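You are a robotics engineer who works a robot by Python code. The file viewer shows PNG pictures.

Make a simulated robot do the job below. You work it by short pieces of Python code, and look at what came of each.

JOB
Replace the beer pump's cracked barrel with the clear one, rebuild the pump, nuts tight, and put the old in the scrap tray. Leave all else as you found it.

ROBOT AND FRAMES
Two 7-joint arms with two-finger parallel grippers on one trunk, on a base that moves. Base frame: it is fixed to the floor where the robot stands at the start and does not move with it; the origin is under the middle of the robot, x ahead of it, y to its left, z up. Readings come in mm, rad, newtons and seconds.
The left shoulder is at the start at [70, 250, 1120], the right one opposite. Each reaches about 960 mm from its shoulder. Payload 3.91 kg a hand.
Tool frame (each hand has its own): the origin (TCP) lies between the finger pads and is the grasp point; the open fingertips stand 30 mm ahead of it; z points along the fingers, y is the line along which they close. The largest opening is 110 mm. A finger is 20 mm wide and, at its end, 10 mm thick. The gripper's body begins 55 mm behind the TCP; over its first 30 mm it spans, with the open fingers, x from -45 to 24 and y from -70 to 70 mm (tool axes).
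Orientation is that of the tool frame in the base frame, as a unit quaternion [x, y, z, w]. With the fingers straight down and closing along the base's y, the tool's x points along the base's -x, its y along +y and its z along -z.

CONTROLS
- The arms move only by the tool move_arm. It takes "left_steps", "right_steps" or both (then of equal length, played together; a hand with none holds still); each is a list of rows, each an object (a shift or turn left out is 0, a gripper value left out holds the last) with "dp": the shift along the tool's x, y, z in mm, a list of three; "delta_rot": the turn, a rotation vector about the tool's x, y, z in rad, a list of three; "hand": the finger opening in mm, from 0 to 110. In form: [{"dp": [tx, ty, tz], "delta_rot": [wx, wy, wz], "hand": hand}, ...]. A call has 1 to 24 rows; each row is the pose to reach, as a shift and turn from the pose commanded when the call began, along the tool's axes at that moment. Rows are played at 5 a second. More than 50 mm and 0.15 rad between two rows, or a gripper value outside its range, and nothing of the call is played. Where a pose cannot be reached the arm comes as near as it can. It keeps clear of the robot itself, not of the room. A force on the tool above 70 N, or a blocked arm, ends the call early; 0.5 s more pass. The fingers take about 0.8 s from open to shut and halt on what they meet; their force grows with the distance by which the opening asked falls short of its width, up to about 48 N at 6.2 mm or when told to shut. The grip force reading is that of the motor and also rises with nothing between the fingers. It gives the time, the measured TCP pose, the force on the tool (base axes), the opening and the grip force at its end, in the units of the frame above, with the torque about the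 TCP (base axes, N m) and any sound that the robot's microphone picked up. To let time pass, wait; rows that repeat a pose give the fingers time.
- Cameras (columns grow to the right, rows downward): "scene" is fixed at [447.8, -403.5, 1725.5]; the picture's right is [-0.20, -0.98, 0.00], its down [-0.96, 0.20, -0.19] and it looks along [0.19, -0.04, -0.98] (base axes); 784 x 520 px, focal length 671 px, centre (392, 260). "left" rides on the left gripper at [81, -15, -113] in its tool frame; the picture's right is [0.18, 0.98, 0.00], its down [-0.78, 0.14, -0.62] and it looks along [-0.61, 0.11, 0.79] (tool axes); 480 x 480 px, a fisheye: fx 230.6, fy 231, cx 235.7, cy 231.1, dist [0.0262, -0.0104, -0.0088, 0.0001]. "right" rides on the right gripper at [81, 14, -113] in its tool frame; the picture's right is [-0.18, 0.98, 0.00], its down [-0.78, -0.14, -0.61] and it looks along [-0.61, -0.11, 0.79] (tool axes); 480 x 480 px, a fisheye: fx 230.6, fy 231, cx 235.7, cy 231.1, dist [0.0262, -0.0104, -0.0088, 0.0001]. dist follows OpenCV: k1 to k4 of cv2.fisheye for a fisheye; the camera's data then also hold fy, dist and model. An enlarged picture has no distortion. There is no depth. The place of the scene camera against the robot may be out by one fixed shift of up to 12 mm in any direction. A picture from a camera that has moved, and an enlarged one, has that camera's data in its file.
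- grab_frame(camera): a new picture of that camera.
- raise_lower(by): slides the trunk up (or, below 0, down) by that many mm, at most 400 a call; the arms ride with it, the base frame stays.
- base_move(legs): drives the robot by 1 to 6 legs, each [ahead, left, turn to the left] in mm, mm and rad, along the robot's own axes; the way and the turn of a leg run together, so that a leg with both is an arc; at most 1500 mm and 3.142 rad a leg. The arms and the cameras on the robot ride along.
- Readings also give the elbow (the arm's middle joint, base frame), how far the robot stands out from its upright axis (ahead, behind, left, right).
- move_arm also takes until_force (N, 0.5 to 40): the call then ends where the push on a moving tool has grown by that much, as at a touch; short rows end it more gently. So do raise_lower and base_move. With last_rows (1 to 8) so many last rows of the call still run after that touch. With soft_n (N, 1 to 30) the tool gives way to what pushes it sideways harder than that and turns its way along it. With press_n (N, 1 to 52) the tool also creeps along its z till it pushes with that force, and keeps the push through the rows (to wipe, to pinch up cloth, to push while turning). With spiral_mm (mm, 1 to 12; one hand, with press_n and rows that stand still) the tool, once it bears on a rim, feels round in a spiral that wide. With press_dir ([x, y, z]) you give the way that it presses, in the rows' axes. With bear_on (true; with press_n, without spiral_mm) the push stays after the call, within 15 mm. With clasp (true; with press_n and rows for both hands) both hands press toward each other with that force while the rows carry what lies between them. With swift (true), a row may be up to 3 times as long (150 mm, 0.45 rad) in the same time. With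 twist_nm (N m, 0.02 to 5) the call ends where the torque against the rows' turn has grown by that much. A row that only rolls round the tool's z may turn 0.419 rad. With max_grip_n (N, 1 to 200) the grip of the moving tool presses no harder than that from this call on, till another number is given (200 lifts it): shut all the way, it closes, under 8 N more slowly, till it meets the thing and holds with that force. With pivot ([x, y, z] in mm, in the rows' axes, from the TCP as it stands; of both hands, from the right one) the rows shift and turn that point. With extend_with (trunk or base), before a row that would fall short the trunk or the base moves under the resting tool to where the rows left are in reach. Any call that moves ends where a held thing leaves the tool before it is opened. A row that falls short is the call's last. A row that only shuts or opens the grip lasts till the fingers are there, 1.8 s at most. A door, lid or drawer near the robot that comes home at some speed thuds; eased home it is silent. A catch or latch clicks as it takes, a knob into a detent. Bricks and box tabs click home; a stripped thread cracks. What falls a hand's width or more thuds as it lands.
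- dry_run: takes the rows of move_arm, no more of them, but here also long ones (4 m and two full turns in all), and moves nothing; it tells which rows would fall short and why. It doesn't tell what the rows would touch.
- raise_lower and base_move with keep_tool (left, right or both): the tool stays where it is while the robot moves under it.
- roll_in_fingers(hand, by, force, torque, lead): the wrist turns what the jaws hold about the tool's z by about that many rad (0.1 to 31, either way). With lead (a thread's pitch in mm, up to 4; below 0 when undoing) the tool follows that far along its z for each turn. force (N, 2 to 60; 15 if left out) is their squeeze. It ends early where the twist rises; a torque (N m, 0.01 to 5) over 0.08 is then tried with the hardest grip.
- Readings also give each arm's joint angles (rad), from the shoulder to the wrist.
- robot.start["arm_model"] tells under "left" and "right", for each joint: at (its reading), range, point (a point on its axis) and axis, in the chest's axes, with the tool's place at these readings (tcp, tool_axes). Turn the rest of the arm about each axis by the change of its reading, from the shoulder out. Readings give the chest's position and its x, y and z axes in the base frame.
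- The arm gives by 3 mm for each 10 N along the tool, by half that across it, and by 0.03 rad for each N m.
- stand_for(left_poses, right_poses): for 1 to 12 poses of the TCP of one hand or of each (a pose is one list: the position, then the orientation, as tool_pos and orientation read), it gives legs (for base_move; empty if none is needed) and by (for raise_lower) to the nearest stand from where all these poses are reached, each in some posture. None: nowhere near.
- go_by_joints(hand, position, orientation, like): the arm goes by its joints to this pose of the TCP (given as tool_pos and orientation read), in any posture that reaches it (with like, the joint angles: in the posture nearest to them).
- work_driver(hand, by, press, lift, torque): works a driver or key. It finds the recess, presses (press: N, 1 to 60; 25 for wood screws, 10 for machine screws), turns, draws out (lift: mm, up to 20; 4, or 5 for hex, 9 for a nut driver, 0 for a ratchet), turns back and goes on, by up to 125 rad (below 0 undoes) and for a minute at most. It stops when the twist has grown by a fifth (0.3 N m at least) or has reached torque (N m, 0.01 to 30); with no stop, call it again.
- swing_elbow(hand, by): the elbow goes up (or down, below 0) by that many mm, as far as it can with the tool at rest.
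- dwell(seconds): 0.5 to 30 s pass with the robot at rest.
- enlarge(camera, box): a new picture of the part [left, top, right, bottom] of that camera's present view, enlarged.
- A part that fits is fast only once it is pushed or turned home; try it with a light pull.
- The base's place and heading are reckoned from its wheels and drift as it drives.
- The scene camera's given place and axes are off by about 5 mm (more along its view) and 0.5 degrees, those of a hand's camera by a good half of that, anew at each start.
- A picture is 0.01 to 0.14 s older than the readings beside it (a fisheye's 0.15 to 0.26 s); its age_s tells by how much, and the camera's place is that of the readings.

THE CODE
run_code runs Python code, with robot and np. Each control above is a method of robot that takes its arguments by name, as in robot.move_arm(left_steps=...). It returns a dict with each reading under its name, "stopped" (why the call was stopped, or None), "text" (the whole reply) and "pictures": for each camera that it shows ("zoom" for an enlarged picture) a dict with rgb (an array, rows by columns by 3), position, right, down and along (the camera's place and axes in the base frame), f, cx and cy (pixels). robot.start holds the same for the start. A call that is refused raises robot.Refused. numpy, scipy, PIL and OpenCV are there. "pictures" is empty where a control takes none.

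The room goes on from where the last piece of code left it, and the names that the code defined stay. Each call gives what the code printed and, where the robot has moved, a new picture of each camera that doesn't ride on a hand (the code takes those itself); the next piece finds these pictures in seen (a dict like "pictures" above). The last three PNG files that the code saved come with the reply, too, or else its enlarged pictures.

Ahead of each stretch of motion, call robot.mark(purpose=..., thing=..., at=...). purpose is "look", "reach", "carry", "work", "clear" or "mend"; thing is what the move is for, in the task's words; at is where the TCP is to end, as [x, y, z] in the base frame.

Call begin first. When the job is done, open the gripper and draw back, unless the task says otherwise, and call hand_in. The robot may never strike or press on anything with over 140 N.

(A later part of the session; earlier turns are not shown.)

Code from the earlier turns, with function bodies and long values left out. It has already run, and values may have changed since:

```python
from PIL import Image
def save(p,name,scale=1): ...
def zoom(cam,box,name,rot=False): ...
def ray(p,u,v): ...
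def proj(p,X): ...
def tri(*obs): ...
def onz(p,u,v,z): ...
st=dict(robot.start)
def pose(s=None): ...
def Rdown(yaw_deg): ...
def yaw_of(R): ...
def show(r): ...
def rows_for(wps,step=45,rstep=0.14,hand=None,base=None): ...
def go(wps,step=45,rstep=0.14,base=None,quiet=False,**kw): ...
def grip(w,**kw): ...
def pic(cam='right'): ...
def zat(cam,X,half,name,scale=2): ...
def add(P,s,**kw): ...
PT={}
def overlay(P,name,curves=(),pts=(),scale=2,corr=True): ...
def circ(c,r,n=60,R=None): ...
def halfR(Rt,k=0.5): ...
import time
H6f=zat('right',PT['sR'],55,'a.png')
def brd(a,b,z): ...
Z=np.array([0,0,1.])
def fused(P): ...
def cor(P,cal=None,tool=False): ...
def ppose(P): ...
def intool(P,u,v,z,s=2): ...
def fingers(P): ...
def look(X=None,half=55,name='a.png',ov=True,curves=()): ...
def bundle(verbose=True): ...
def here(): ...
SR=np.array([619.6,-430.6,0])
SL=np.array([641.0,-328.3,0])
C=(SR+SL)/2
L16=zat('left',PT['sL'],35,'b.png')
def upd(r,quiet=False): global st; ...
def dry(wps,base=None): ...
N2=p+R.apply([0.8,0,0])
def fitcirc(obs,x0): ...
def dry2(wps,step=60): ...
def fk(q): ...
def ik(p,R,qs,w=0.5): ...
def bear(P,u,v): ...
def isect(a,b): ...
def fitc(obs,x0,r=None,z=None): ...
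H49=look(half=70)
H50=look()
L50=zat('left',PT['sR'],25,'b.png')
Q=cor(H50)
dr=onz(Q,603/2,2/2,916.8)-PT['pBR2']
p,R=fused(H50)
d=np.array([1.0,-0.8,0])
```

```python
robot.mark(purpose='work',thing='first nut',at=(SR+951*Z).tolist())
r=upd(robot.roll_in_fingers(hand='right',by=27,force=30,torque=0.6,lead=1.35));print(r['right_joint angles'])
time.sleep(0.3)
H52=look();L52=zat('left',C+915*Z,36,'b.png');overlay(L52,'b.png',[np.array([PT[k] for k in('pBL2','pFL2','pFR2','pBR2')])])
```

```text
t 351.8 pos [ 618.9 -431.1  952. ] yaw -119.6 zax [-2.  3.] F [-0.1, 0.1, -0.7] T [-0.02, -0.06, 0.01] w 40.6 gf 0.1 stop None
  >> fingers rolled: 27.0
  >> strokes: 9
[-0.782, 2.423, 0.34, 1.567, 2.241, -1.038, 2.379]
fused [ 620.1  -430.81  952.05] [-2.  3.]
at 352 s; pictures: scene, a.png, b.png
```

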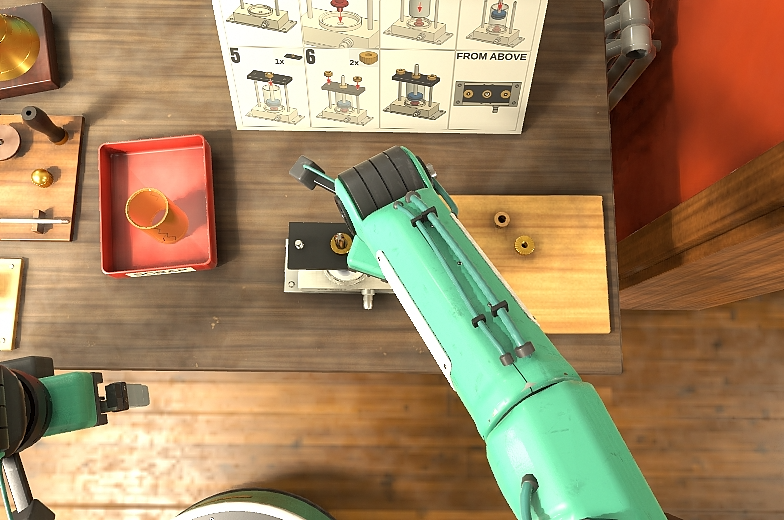

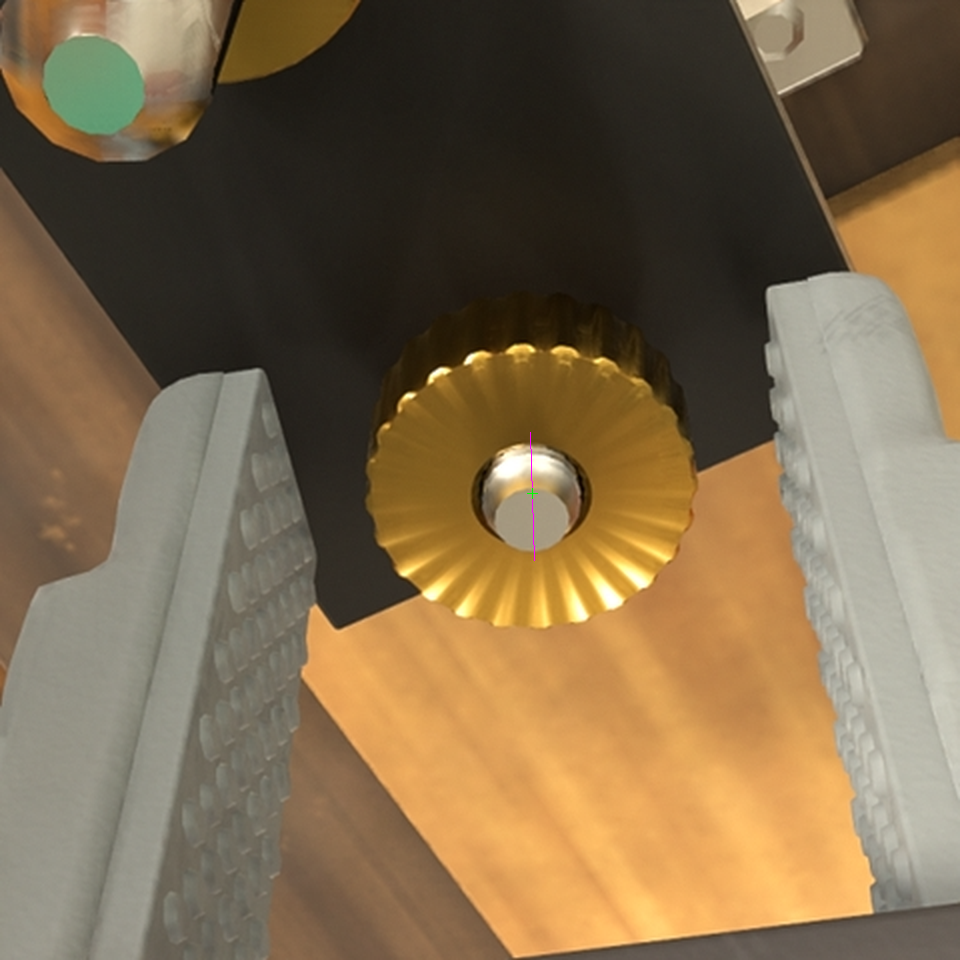

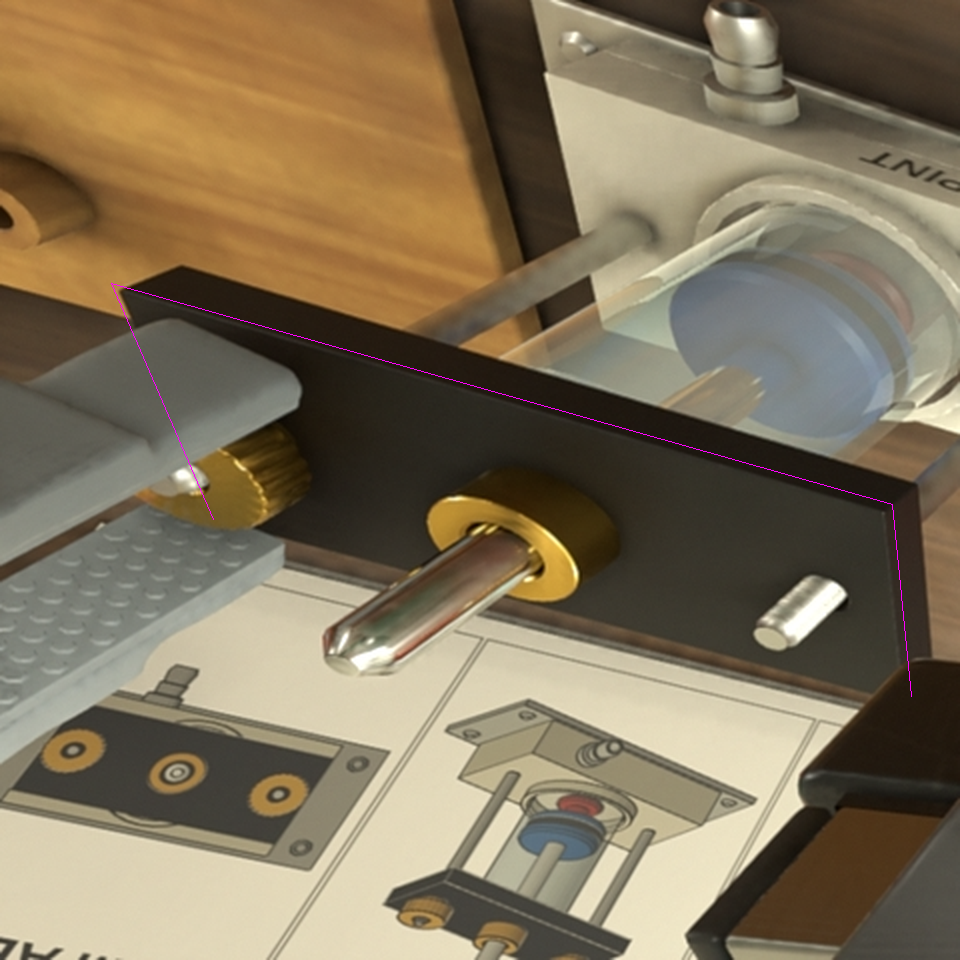

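```python
robot.mark(purpose='work',thing='first nut',at=(SR+951*Z).tolist())
r=grip(0,max_grip_n=200)
time.sleep(0.3)
H53=look(ov=False)
r=upd(robot.move_arm(right_steps=[dict(delta_rot=[0,0,0.035*i]) for i in range(1,15)],twist_nm=0.6))
time.sleep(0.3)
H54=look(ov=False,name='b.png')
```

```text
t 352.4 pos [ 619.1 -431.   951.8] yaw -119.6 zax [-2.  3.] F [0.4, 0.2, -0.2] T [0.05, 0.05, 0.0] w 25.4 gf 48.1 stop None
fused [ 620.29 -430.73  951.79] [-2.  4.]
t 355.6 pos [ 619.  -431.1  951.7] yaw -147.2 zax [-1.  2.] F [0.2, -1.2, 1.8] T [-0.02, -0.02, 0.03] w 25.4 gf 48.3 stop None
fused [ 619.32 -430.93  952.25] [0. 2.]
at 356 s; pictures: scene, a.png, b.png
```

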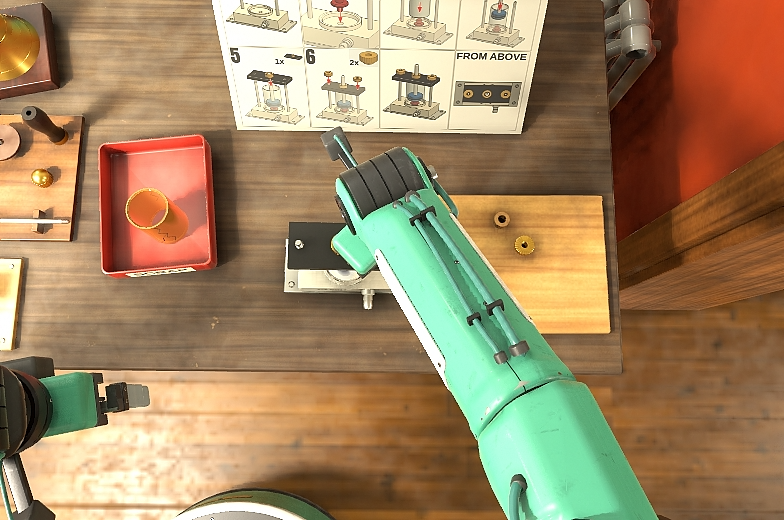

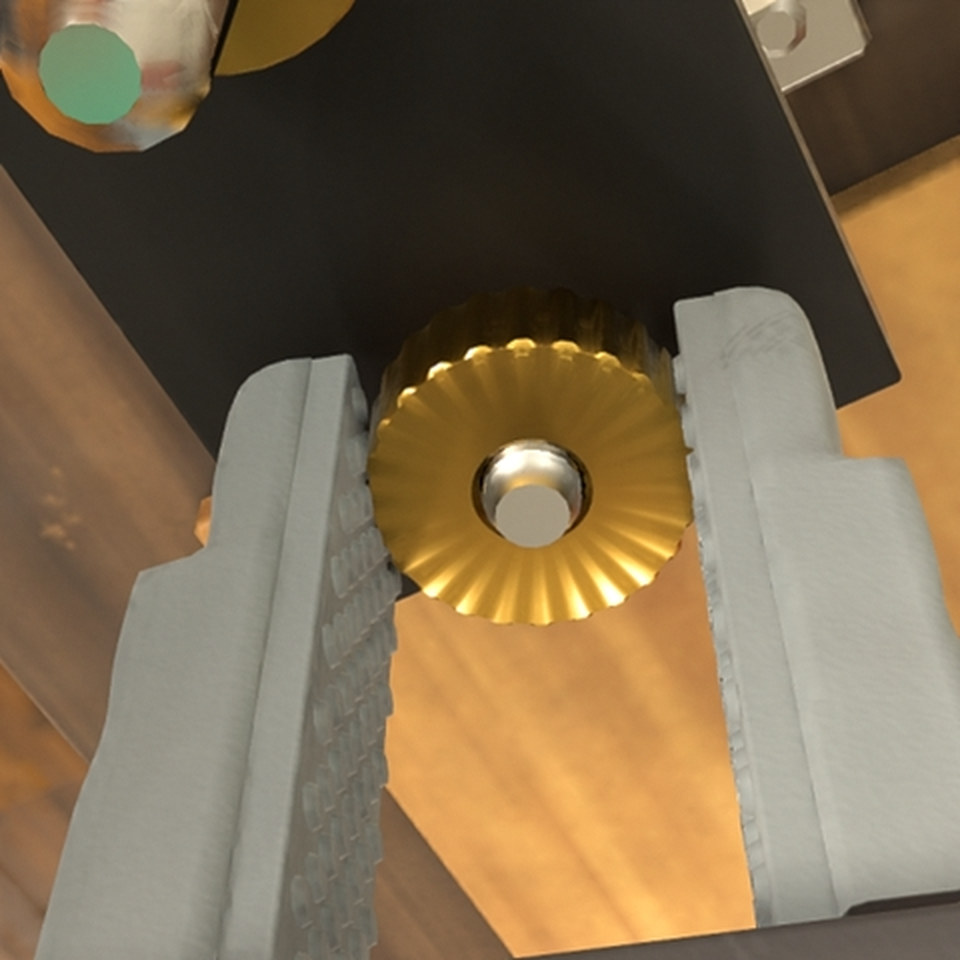

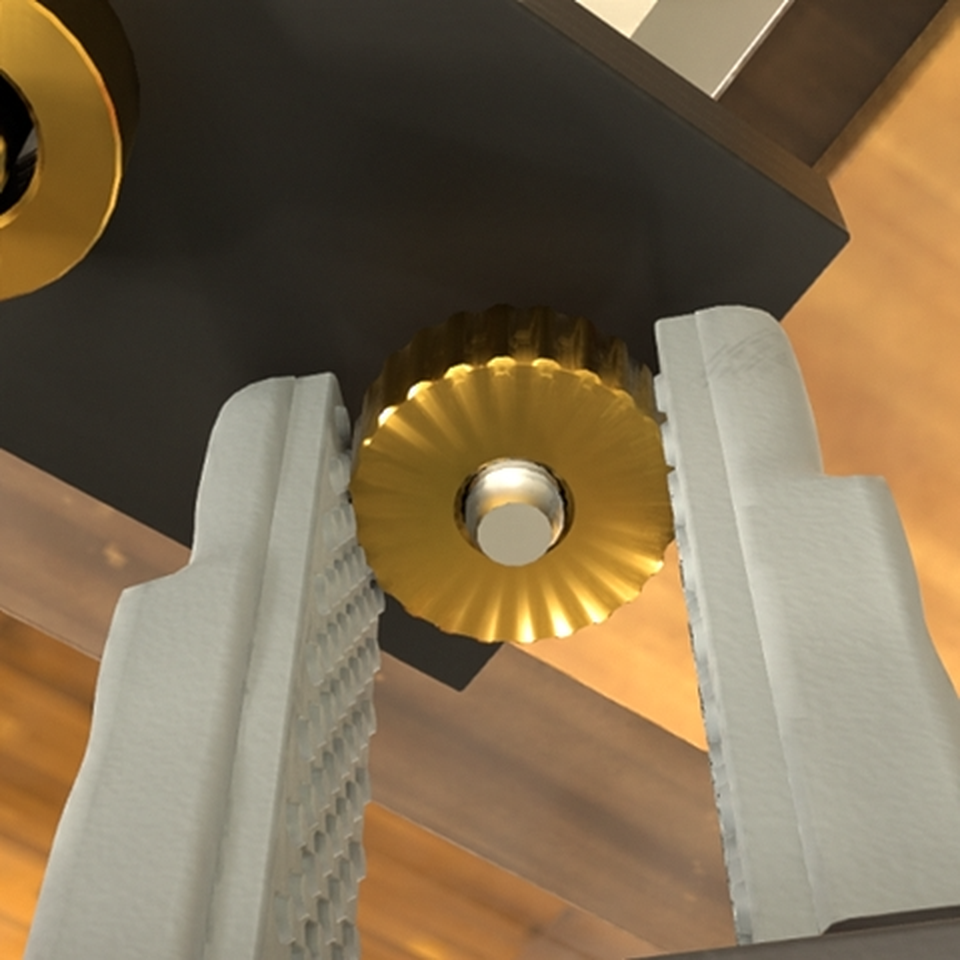

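```python
L54=zat('left',PT['sL'],35,'x.jpg')
def crop(P,X,w=150,s=5):
    u,v=proj(cor(P),X)[0];im=Image.fromarray(np.asarray(P['rgb']).astype(np.uint8))
    return im.transform((w*s,w*s),Image.EXTENT,(u-w/2,v-w/2,u+w/2,v+w/2),Image.BICUBIC)
def side(ims,name):
    W=sum(i.width for i in ims);o=Image.new('RGB',(W,ims[0].height));x=0
    for i in ims:o.paste(i,(x,0));x+=i.width
    o.save(name)
side([crop(L16,SL+920*Z),crop(L54,SL+920*Z)],'a.png')
SP10=zoom('scene',[270,200,430,320],'b.png')
side([crop(H6f,PT['sR'],180,4),crop(H54,PT['sR'],180,4)],'c.png')
```

```text
at 356 s; pictures: a.png, b.png, c.png
```

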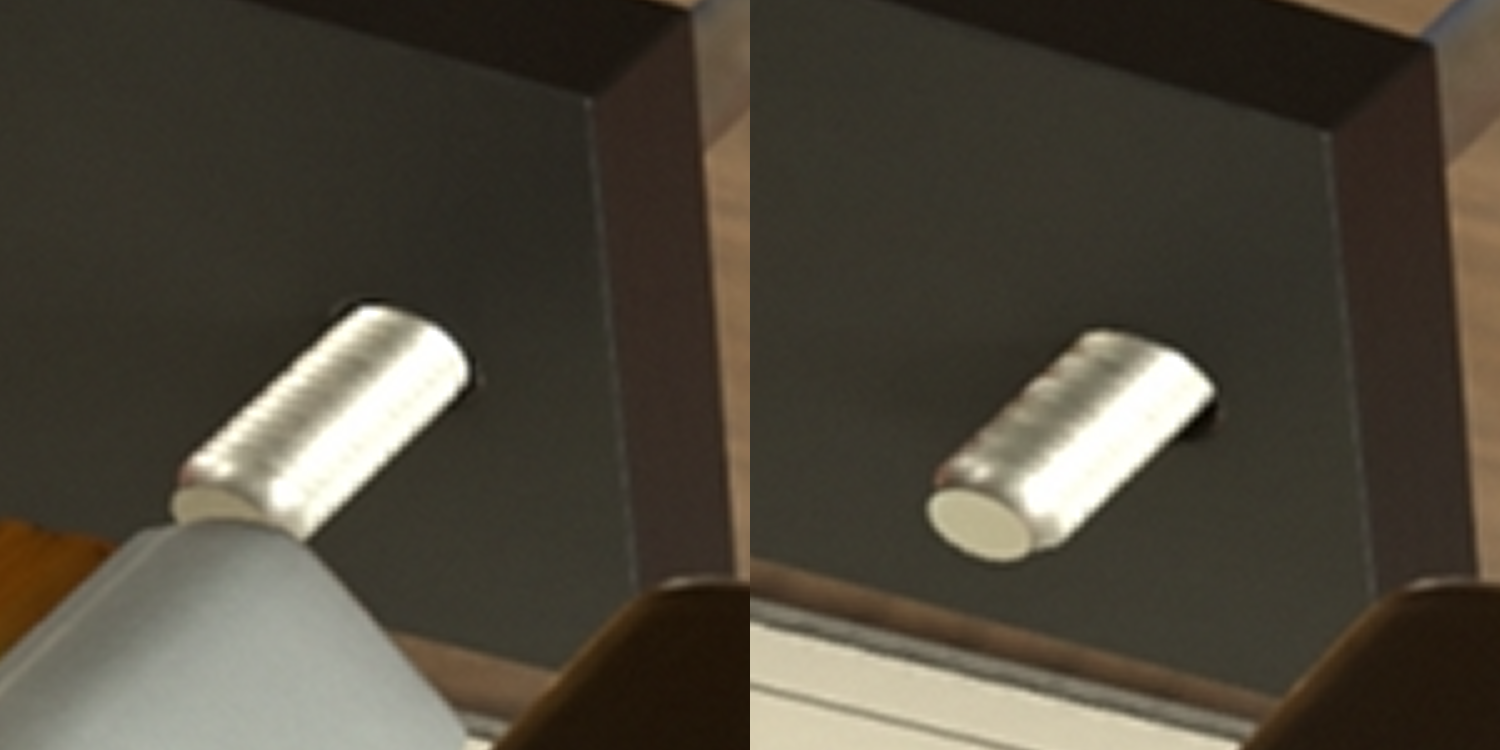

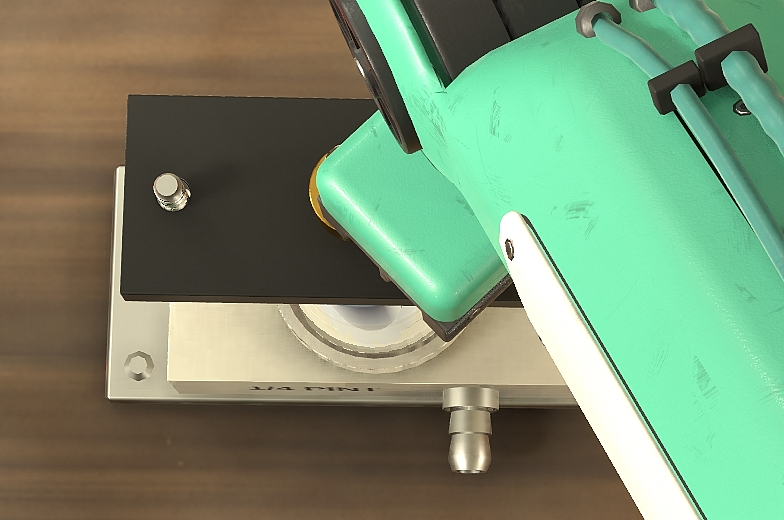

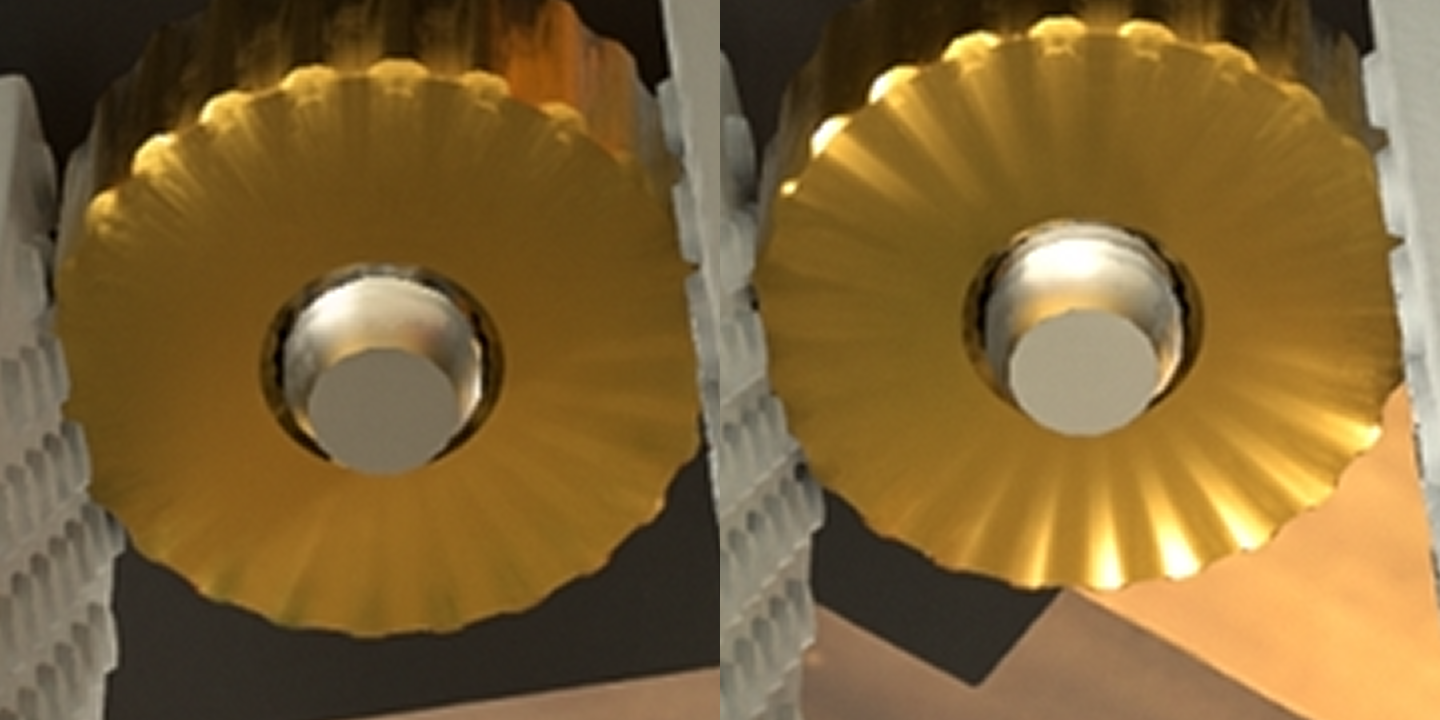

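```python
robot.mark(purpose='mend',thing='first nut',at=(SR+952*Z).tolist())
r=upd(robot.move_arm(right_steps=[dict(dp=[0,0,-0.05*i],delta_rot=[0,0,-0.25*i]) for i in range(1,11)]))
time.sleep(0.3)
H55=look(ov=False,name='x.jpg')
L55=zat('left',PT['sL'],35,'x.jpg')
side([crop(L16,SL+920*Z),crop(L55,SL+920*Z)],'a.png')
side([crop(H6f,PT['sR'],180,4),crop(H55,PT['sR'],180,4)],'c.png');print(st['right_joint angles'])
```

```text
t 358.0 pos [ 619.  -431.1  952.2] yaw -3.9 zax [-6. -2.] F [-1.3, -0.2, 0.9] T [-0.06, 0.01, -0.05] w 25.2 gf 48.1 stop None
fused [ 619.77 -430.67  952.75] [-4. -1.]
[-0.925, 2.246, 0.665, 1.566, 1.983, -1.229, 0.487]
at 358 s; pictures: scene, a.png, c.png
```

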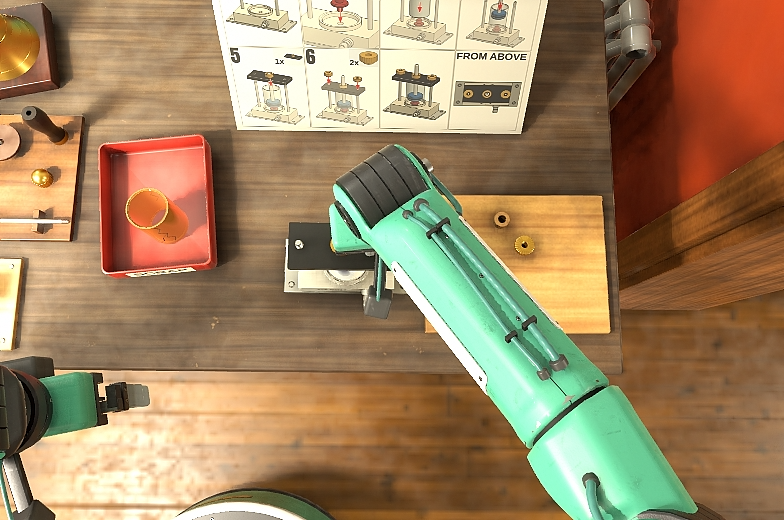

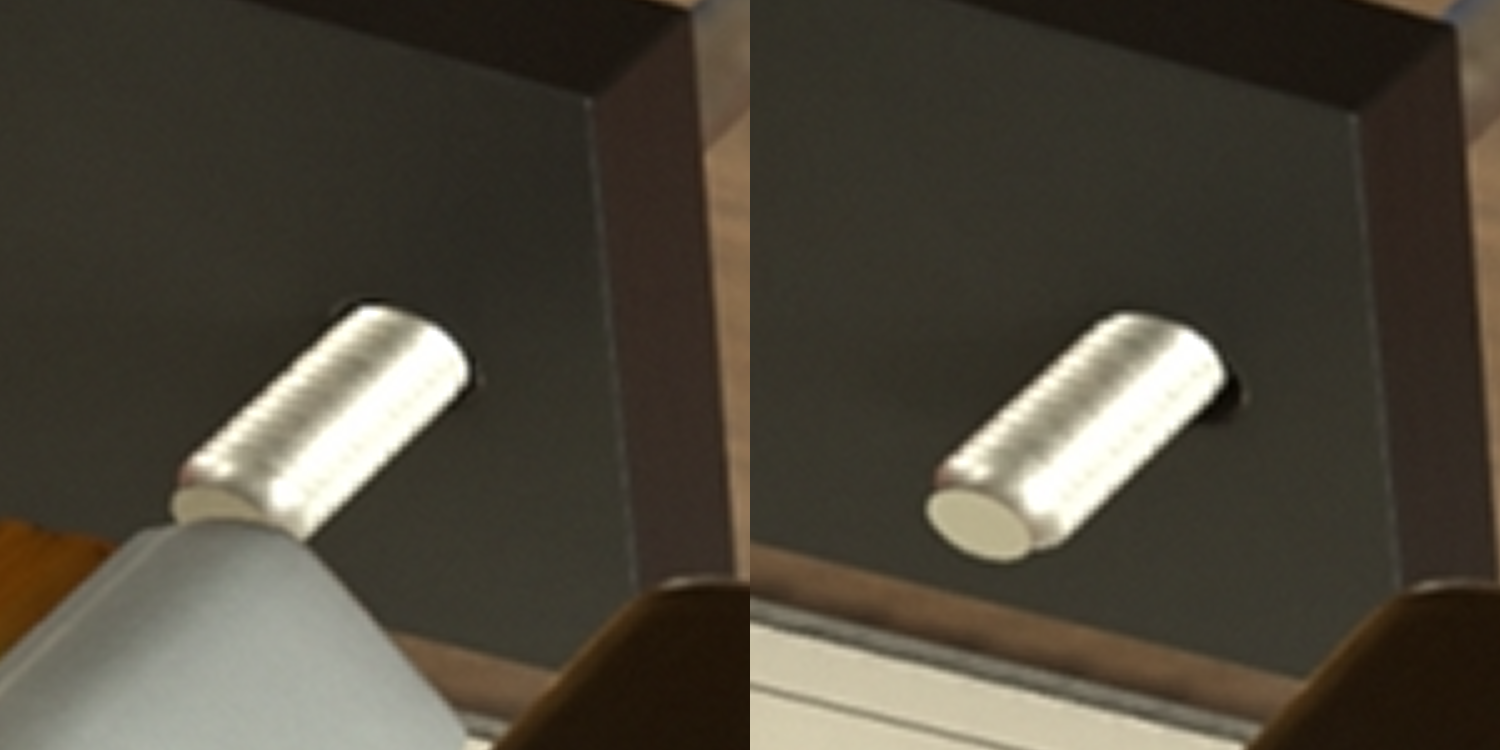

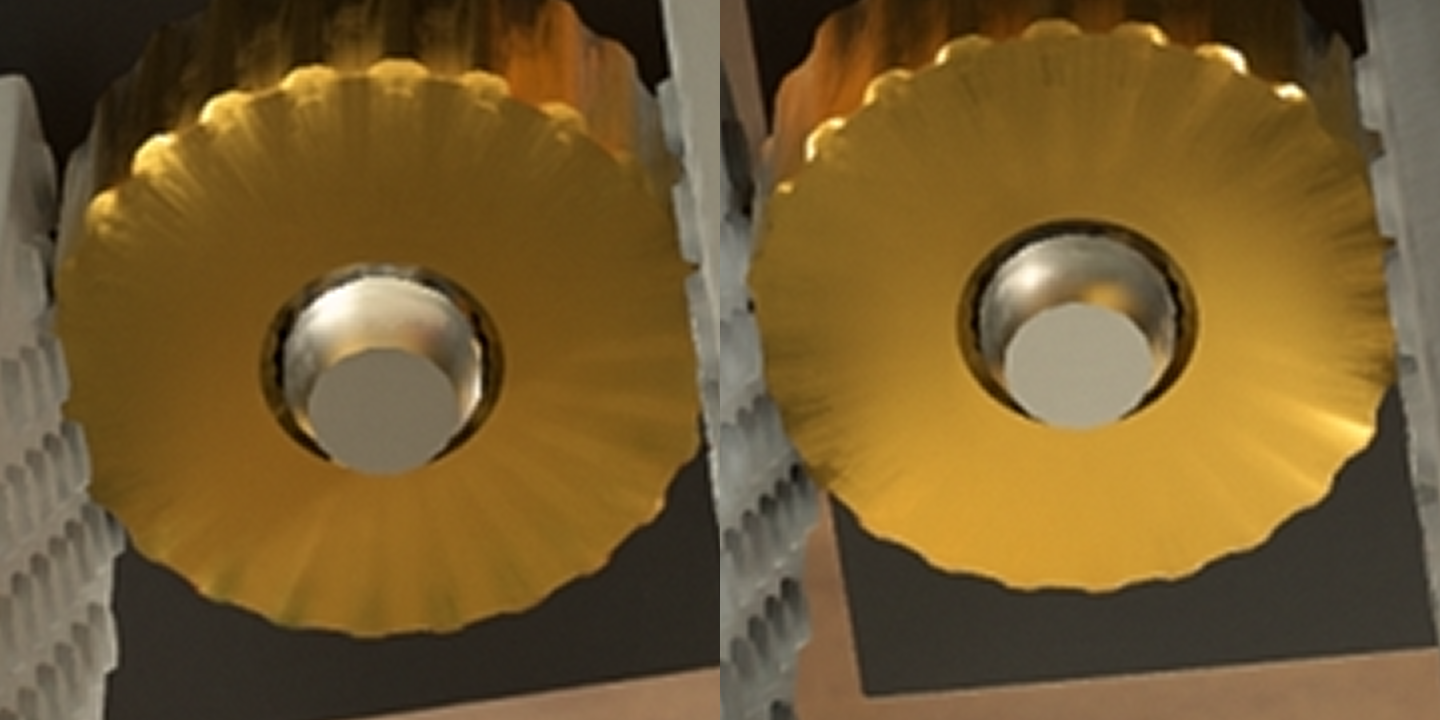

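```python
p,R=fused(H55);RN=Rdown(90)
w=[(p+36*Z,R,None,18),(p+[-2,-50,48],Rdown(19),44),(N2+[2,45,140],Rdown(50),44),(N2+[0,4,75],Rdown(74),44),(N2+26*Z,RN,44,18)]
t=robot.dry_run(right_steps=rows_for(w+[(N2-3*Z,RN)],base=(p,R)))['text'];print(t);assert 'every' in t
robot.mark(purpose='clear',thing='first nut',at=(p+36*Z).tolist())
r=grip(40)
robot.mark(purpose='reach',thing='second nut',at=N2.tolist())
r=go(w,base=(p,R))
time.sleep(0.3)
H56=look(N2-18*Z,half=60,curves=[circ([N2[0],N2[1],804.5],13.5)])
```

```text
every row is in reach
t 358.5 pos [ 620.7 -430.6  952.2] yaw -4.0 zax [-2.  0.] F [-0.6, 0.5, 0.2] T [-0.01, -0.02, -0.01] w 40.4 gf 0.1 stop None
t 362.0 pos [ 606.7 -629.3  849.4] yaw 89.8 zax [6. 3.] F [-0.2, 0.9, 0.4] T [0.0, 0.0, -0.02] w 44.6 gf 0.1 stop None
fused [ 606.06 -629.06  849.38] [6. 3.]
at 362 s; pictures: scene, a.png
```

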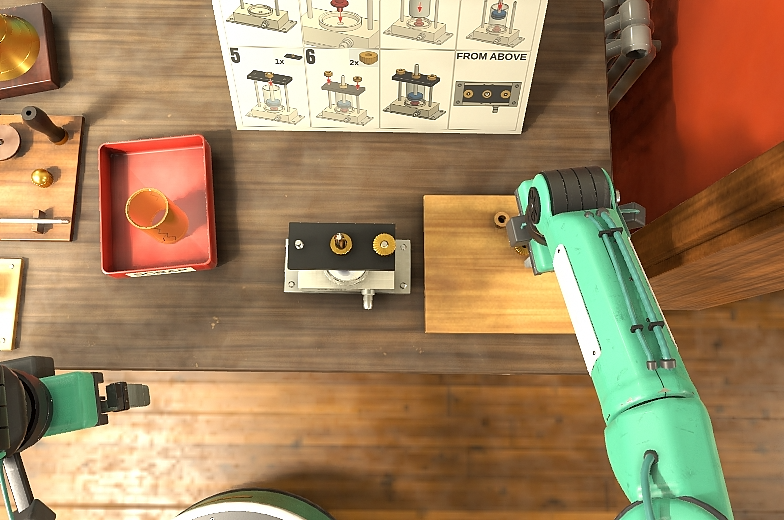

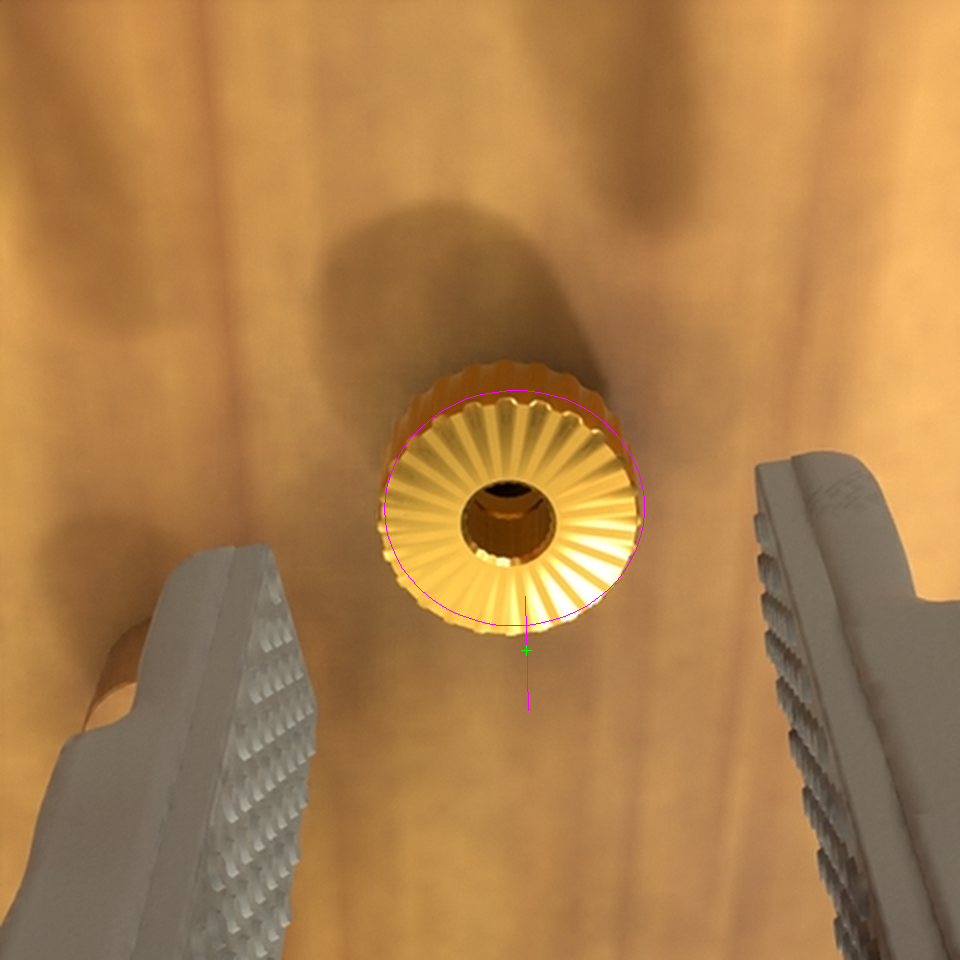

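```python
n=onz(cor(H56),508/2,523/2,804.5);print(n)
p,R=fused(H56)
r=go([([n[0],n[1],823.4],halfR(RN,0.6),40,8)],base=(p,R))
r=grip(0)
time.sleep(0.3)
H57=look(name='c.png')
p,R=fused(H57);NG2=(p,R)
robot.mark(purpose='carry',thing='second nut',at=(SL+957*Z).tolist())
S=SL+[0,-0.3,0];RT=Rdown(168)
r=go([(p+32*Z,R,None,16),(p+[3,25,125],Rdown(110)),([630,-480,1015],Rdown(136)),(S+[3,-20,1022],Rdown(164)),(S+1008*Z,RT),(S+988*Z,RT,None,10),(S+977*Z,RT,None,5.6)],base=(p,R))
time.sleep(0.3)
H58=look(half=70);L58=zat('left',PT['sL'],25,'b.png')
```

```text
[ 607.84 -629.45  804.5 ]
t 363.2 pos [ 608.6 -632.3  823.7] yaw 89.8 zax [6. 6.] F [-0.8, 0.1, -0.1] T [0.01, -0.01, -0.02] w 40.4 gf 0.0 stop None
t 363.7 pos [ 609.4 -631.9  822.2] yaw 89.8 zax [4. 4.] F [-0.4, -0.6, -0.8] T [-0.01, 0.01, -0.04] w 25.8 gf 48.1 stop None
fused [ 608.45 -631.12  822.43] [4. 5.]
t 367.6 pos [ 640.6 -327.3  976.5] yaw 167.9 zax [-7. -5.] F [0.2, 0.0, -0.5] T [-0.02, -0.02, 0.02] w 25.8 gf 47.6 stop None
fused [ 641.39 -326.27  976.74] [-7. -4.]
at 368 s; pictures: scene, c.png, a.png, b.png
```

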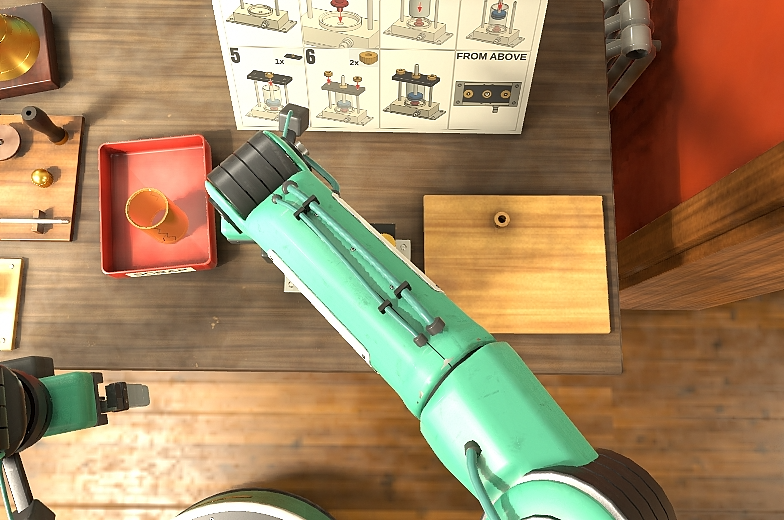

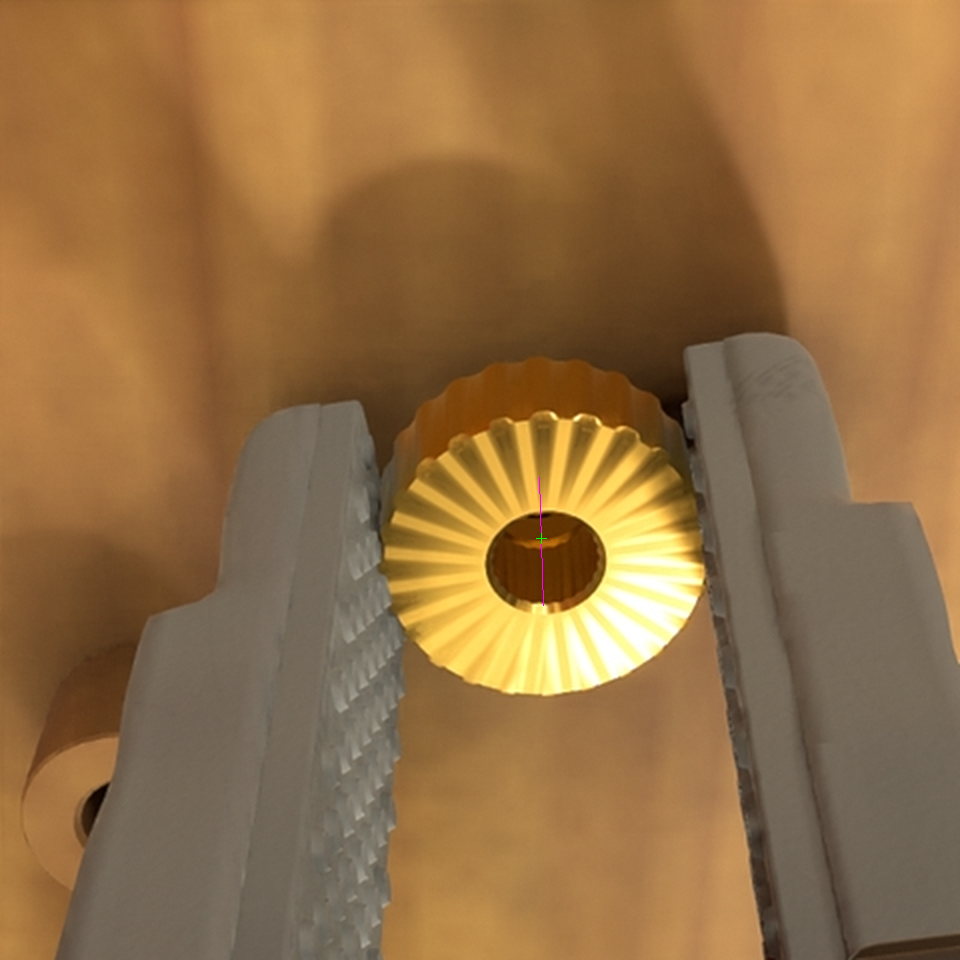

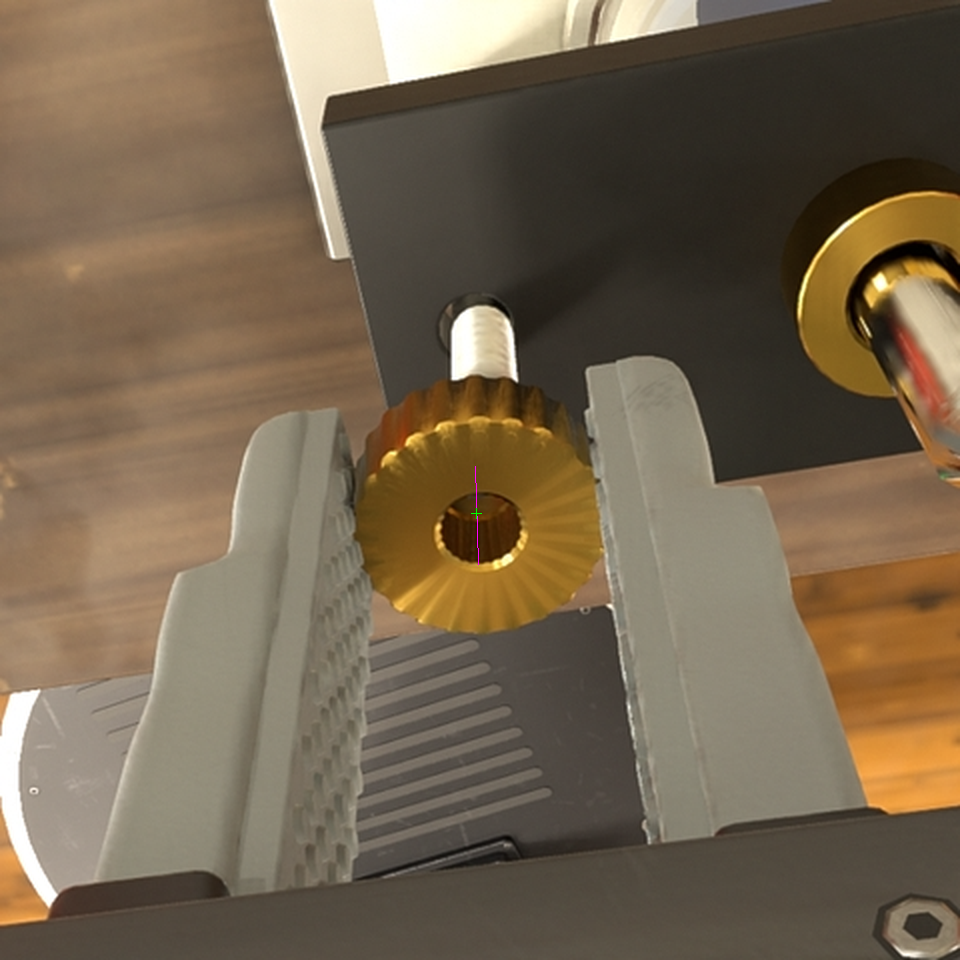

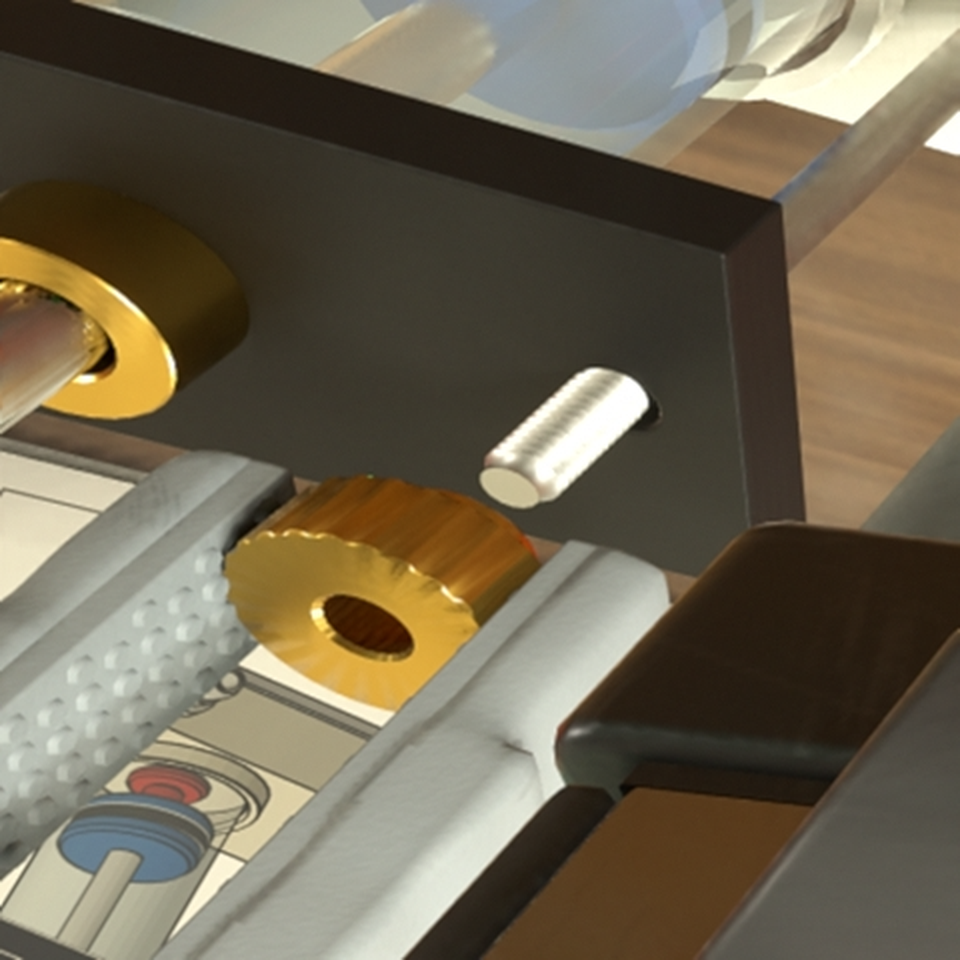

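```python
Q=cor(H58);dr=onz(Q,322/2,129/2,916.8)-PT['pBL2'];print(dr)
print(fitc([(H58,2,[(437,326),(476,292),(515,322)])],[640,-328,916.8,5],z=916.8),onz(Q,483/2,332/2,916.8)-SL-dr)
for k in (16,17,18,19,20):
    zn=fused(H58)[0][2]-k
    print(k,onz(Q,481/2,531/2,zn)-SL-dr,onz(cor(L58),362/2,627/2,zn)-onz(cor(L58),509/2,487/2,935.5))
```

```text
[ 0.83 -1.04 -0.04]
(array([ 643.67, -328.17,  916.8 ,    5.07]), array([0., 0., 0., 0.])) [  1.15   0.5  916.84]
16 [ -0.47   2.55 960.78] [-0.86  1.3  25.24]
17 [ -1.07   2.76 959.78] [ 0.24  0.24 24.24]
18 [ -1.67   2.97 958.78] [ 1.34 -0.81 23.24]
19 [ -2.28   3.18 957.78] [ 2.44 -1.86 22.24]
20 [ -2.88   3.39 956.78] [ 3.54 -2.91 21.24]
at 368 s; pictures: none, as the robot has not moved
```

```python
p,R=fused(H58);d=np.array([0.7,-1.8,0])
r=go([(p+d-2*Z,R,None,2),(p+d-30*Z,R,None,1.5)],base=(p,R),until_force=6)
time.sleep(0.3)
H59=look();L59=zat('left',PT['sL'],25,'b.png')
```

```text
t 371.8 pos [ 641.7 -329.6  956.1] yaw 167.9 zax [-5. -6.] F [-0.2, -0.8, 0.9] T [-0.06, 0.0, -0.03] w 25.7 gf 48.2 stop stopped in row 19 (right hand): the force on the tool changed by as much as was asked; the commanded pose now lies on the row's line, as far along as the tool got
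fused [ 641.59 -328.67  955.75] [-5. -6.]
at 372 s; pictures: scene, a.png, b.png
```

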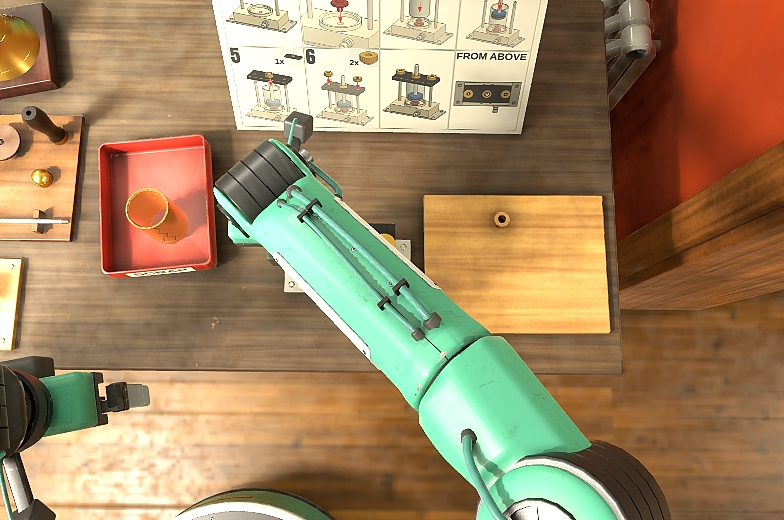

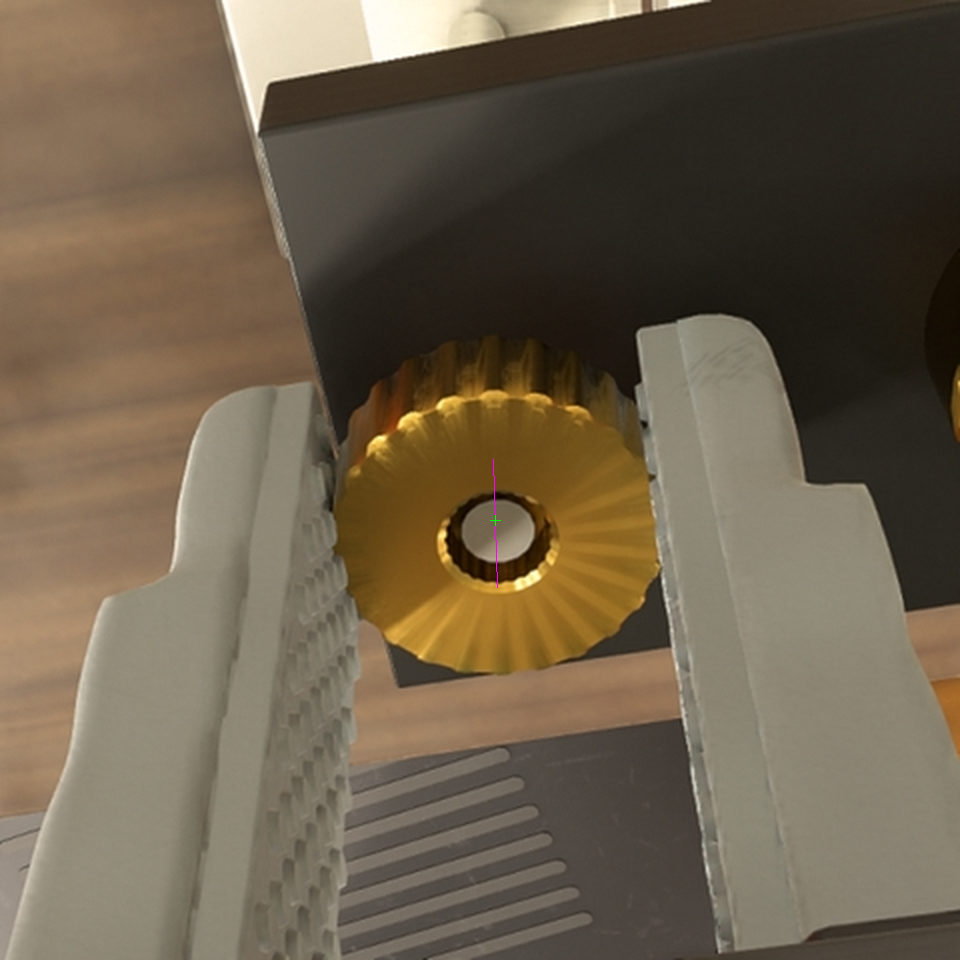

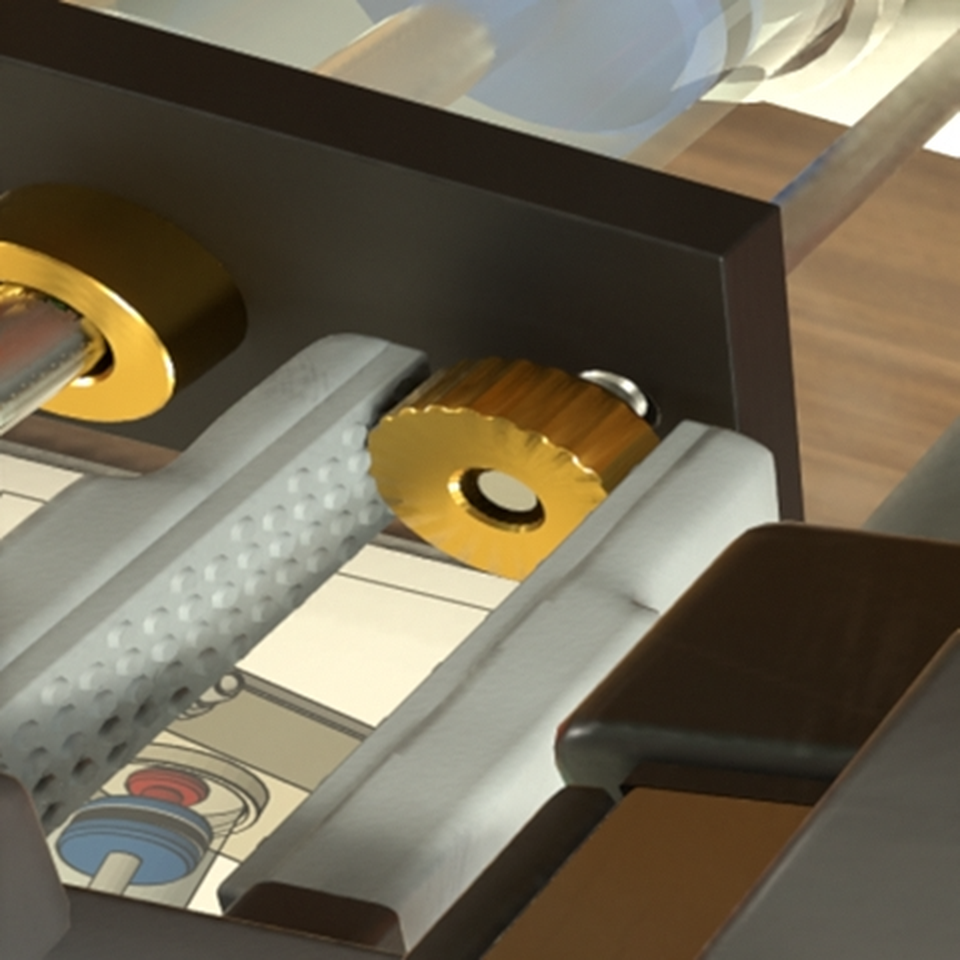

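```python
robot.mark(purpose='work',thing='second nut',at=(SL+951*Z).tolist())
r=upd(robot.roll_in_fingers(hand='right',by=25,force=30,torque=0.5,lead=1.35));print(r['right_joint angles'])
time.sleep(0.3)
H60=look(ov=False,name='x.jpg');L60=zat('left',C+915*Z,36,'b.png');overlay(L60,'b.png',[np.array([PT[k] for k in('pBL2','pFL2','pFR2','pBR2')])])
side([crop(H6f,PT['sR'],180,4),crop(H60,PT['sL'],180,4)],'c.png')
```

```text
t 423.0 pos [ 641.4 -329.2  950. ] yaw -5.2 zax [-8. -8.] F [0.1, -0.4, -0.6] T [-0.01, 0.0, 0.0] w 40.4 gf 0.0 stop None
  >> fingers rolled: 24.993
  >> strokes: 9
[-0.976, 2.447, 0.702, 1.569, 2.056, -1.166, 0.663]
fused [ 642.29 -328.66  949.8 ] [-8. -7.]
at 423 s; pictures: scene, b.png, c.png
```

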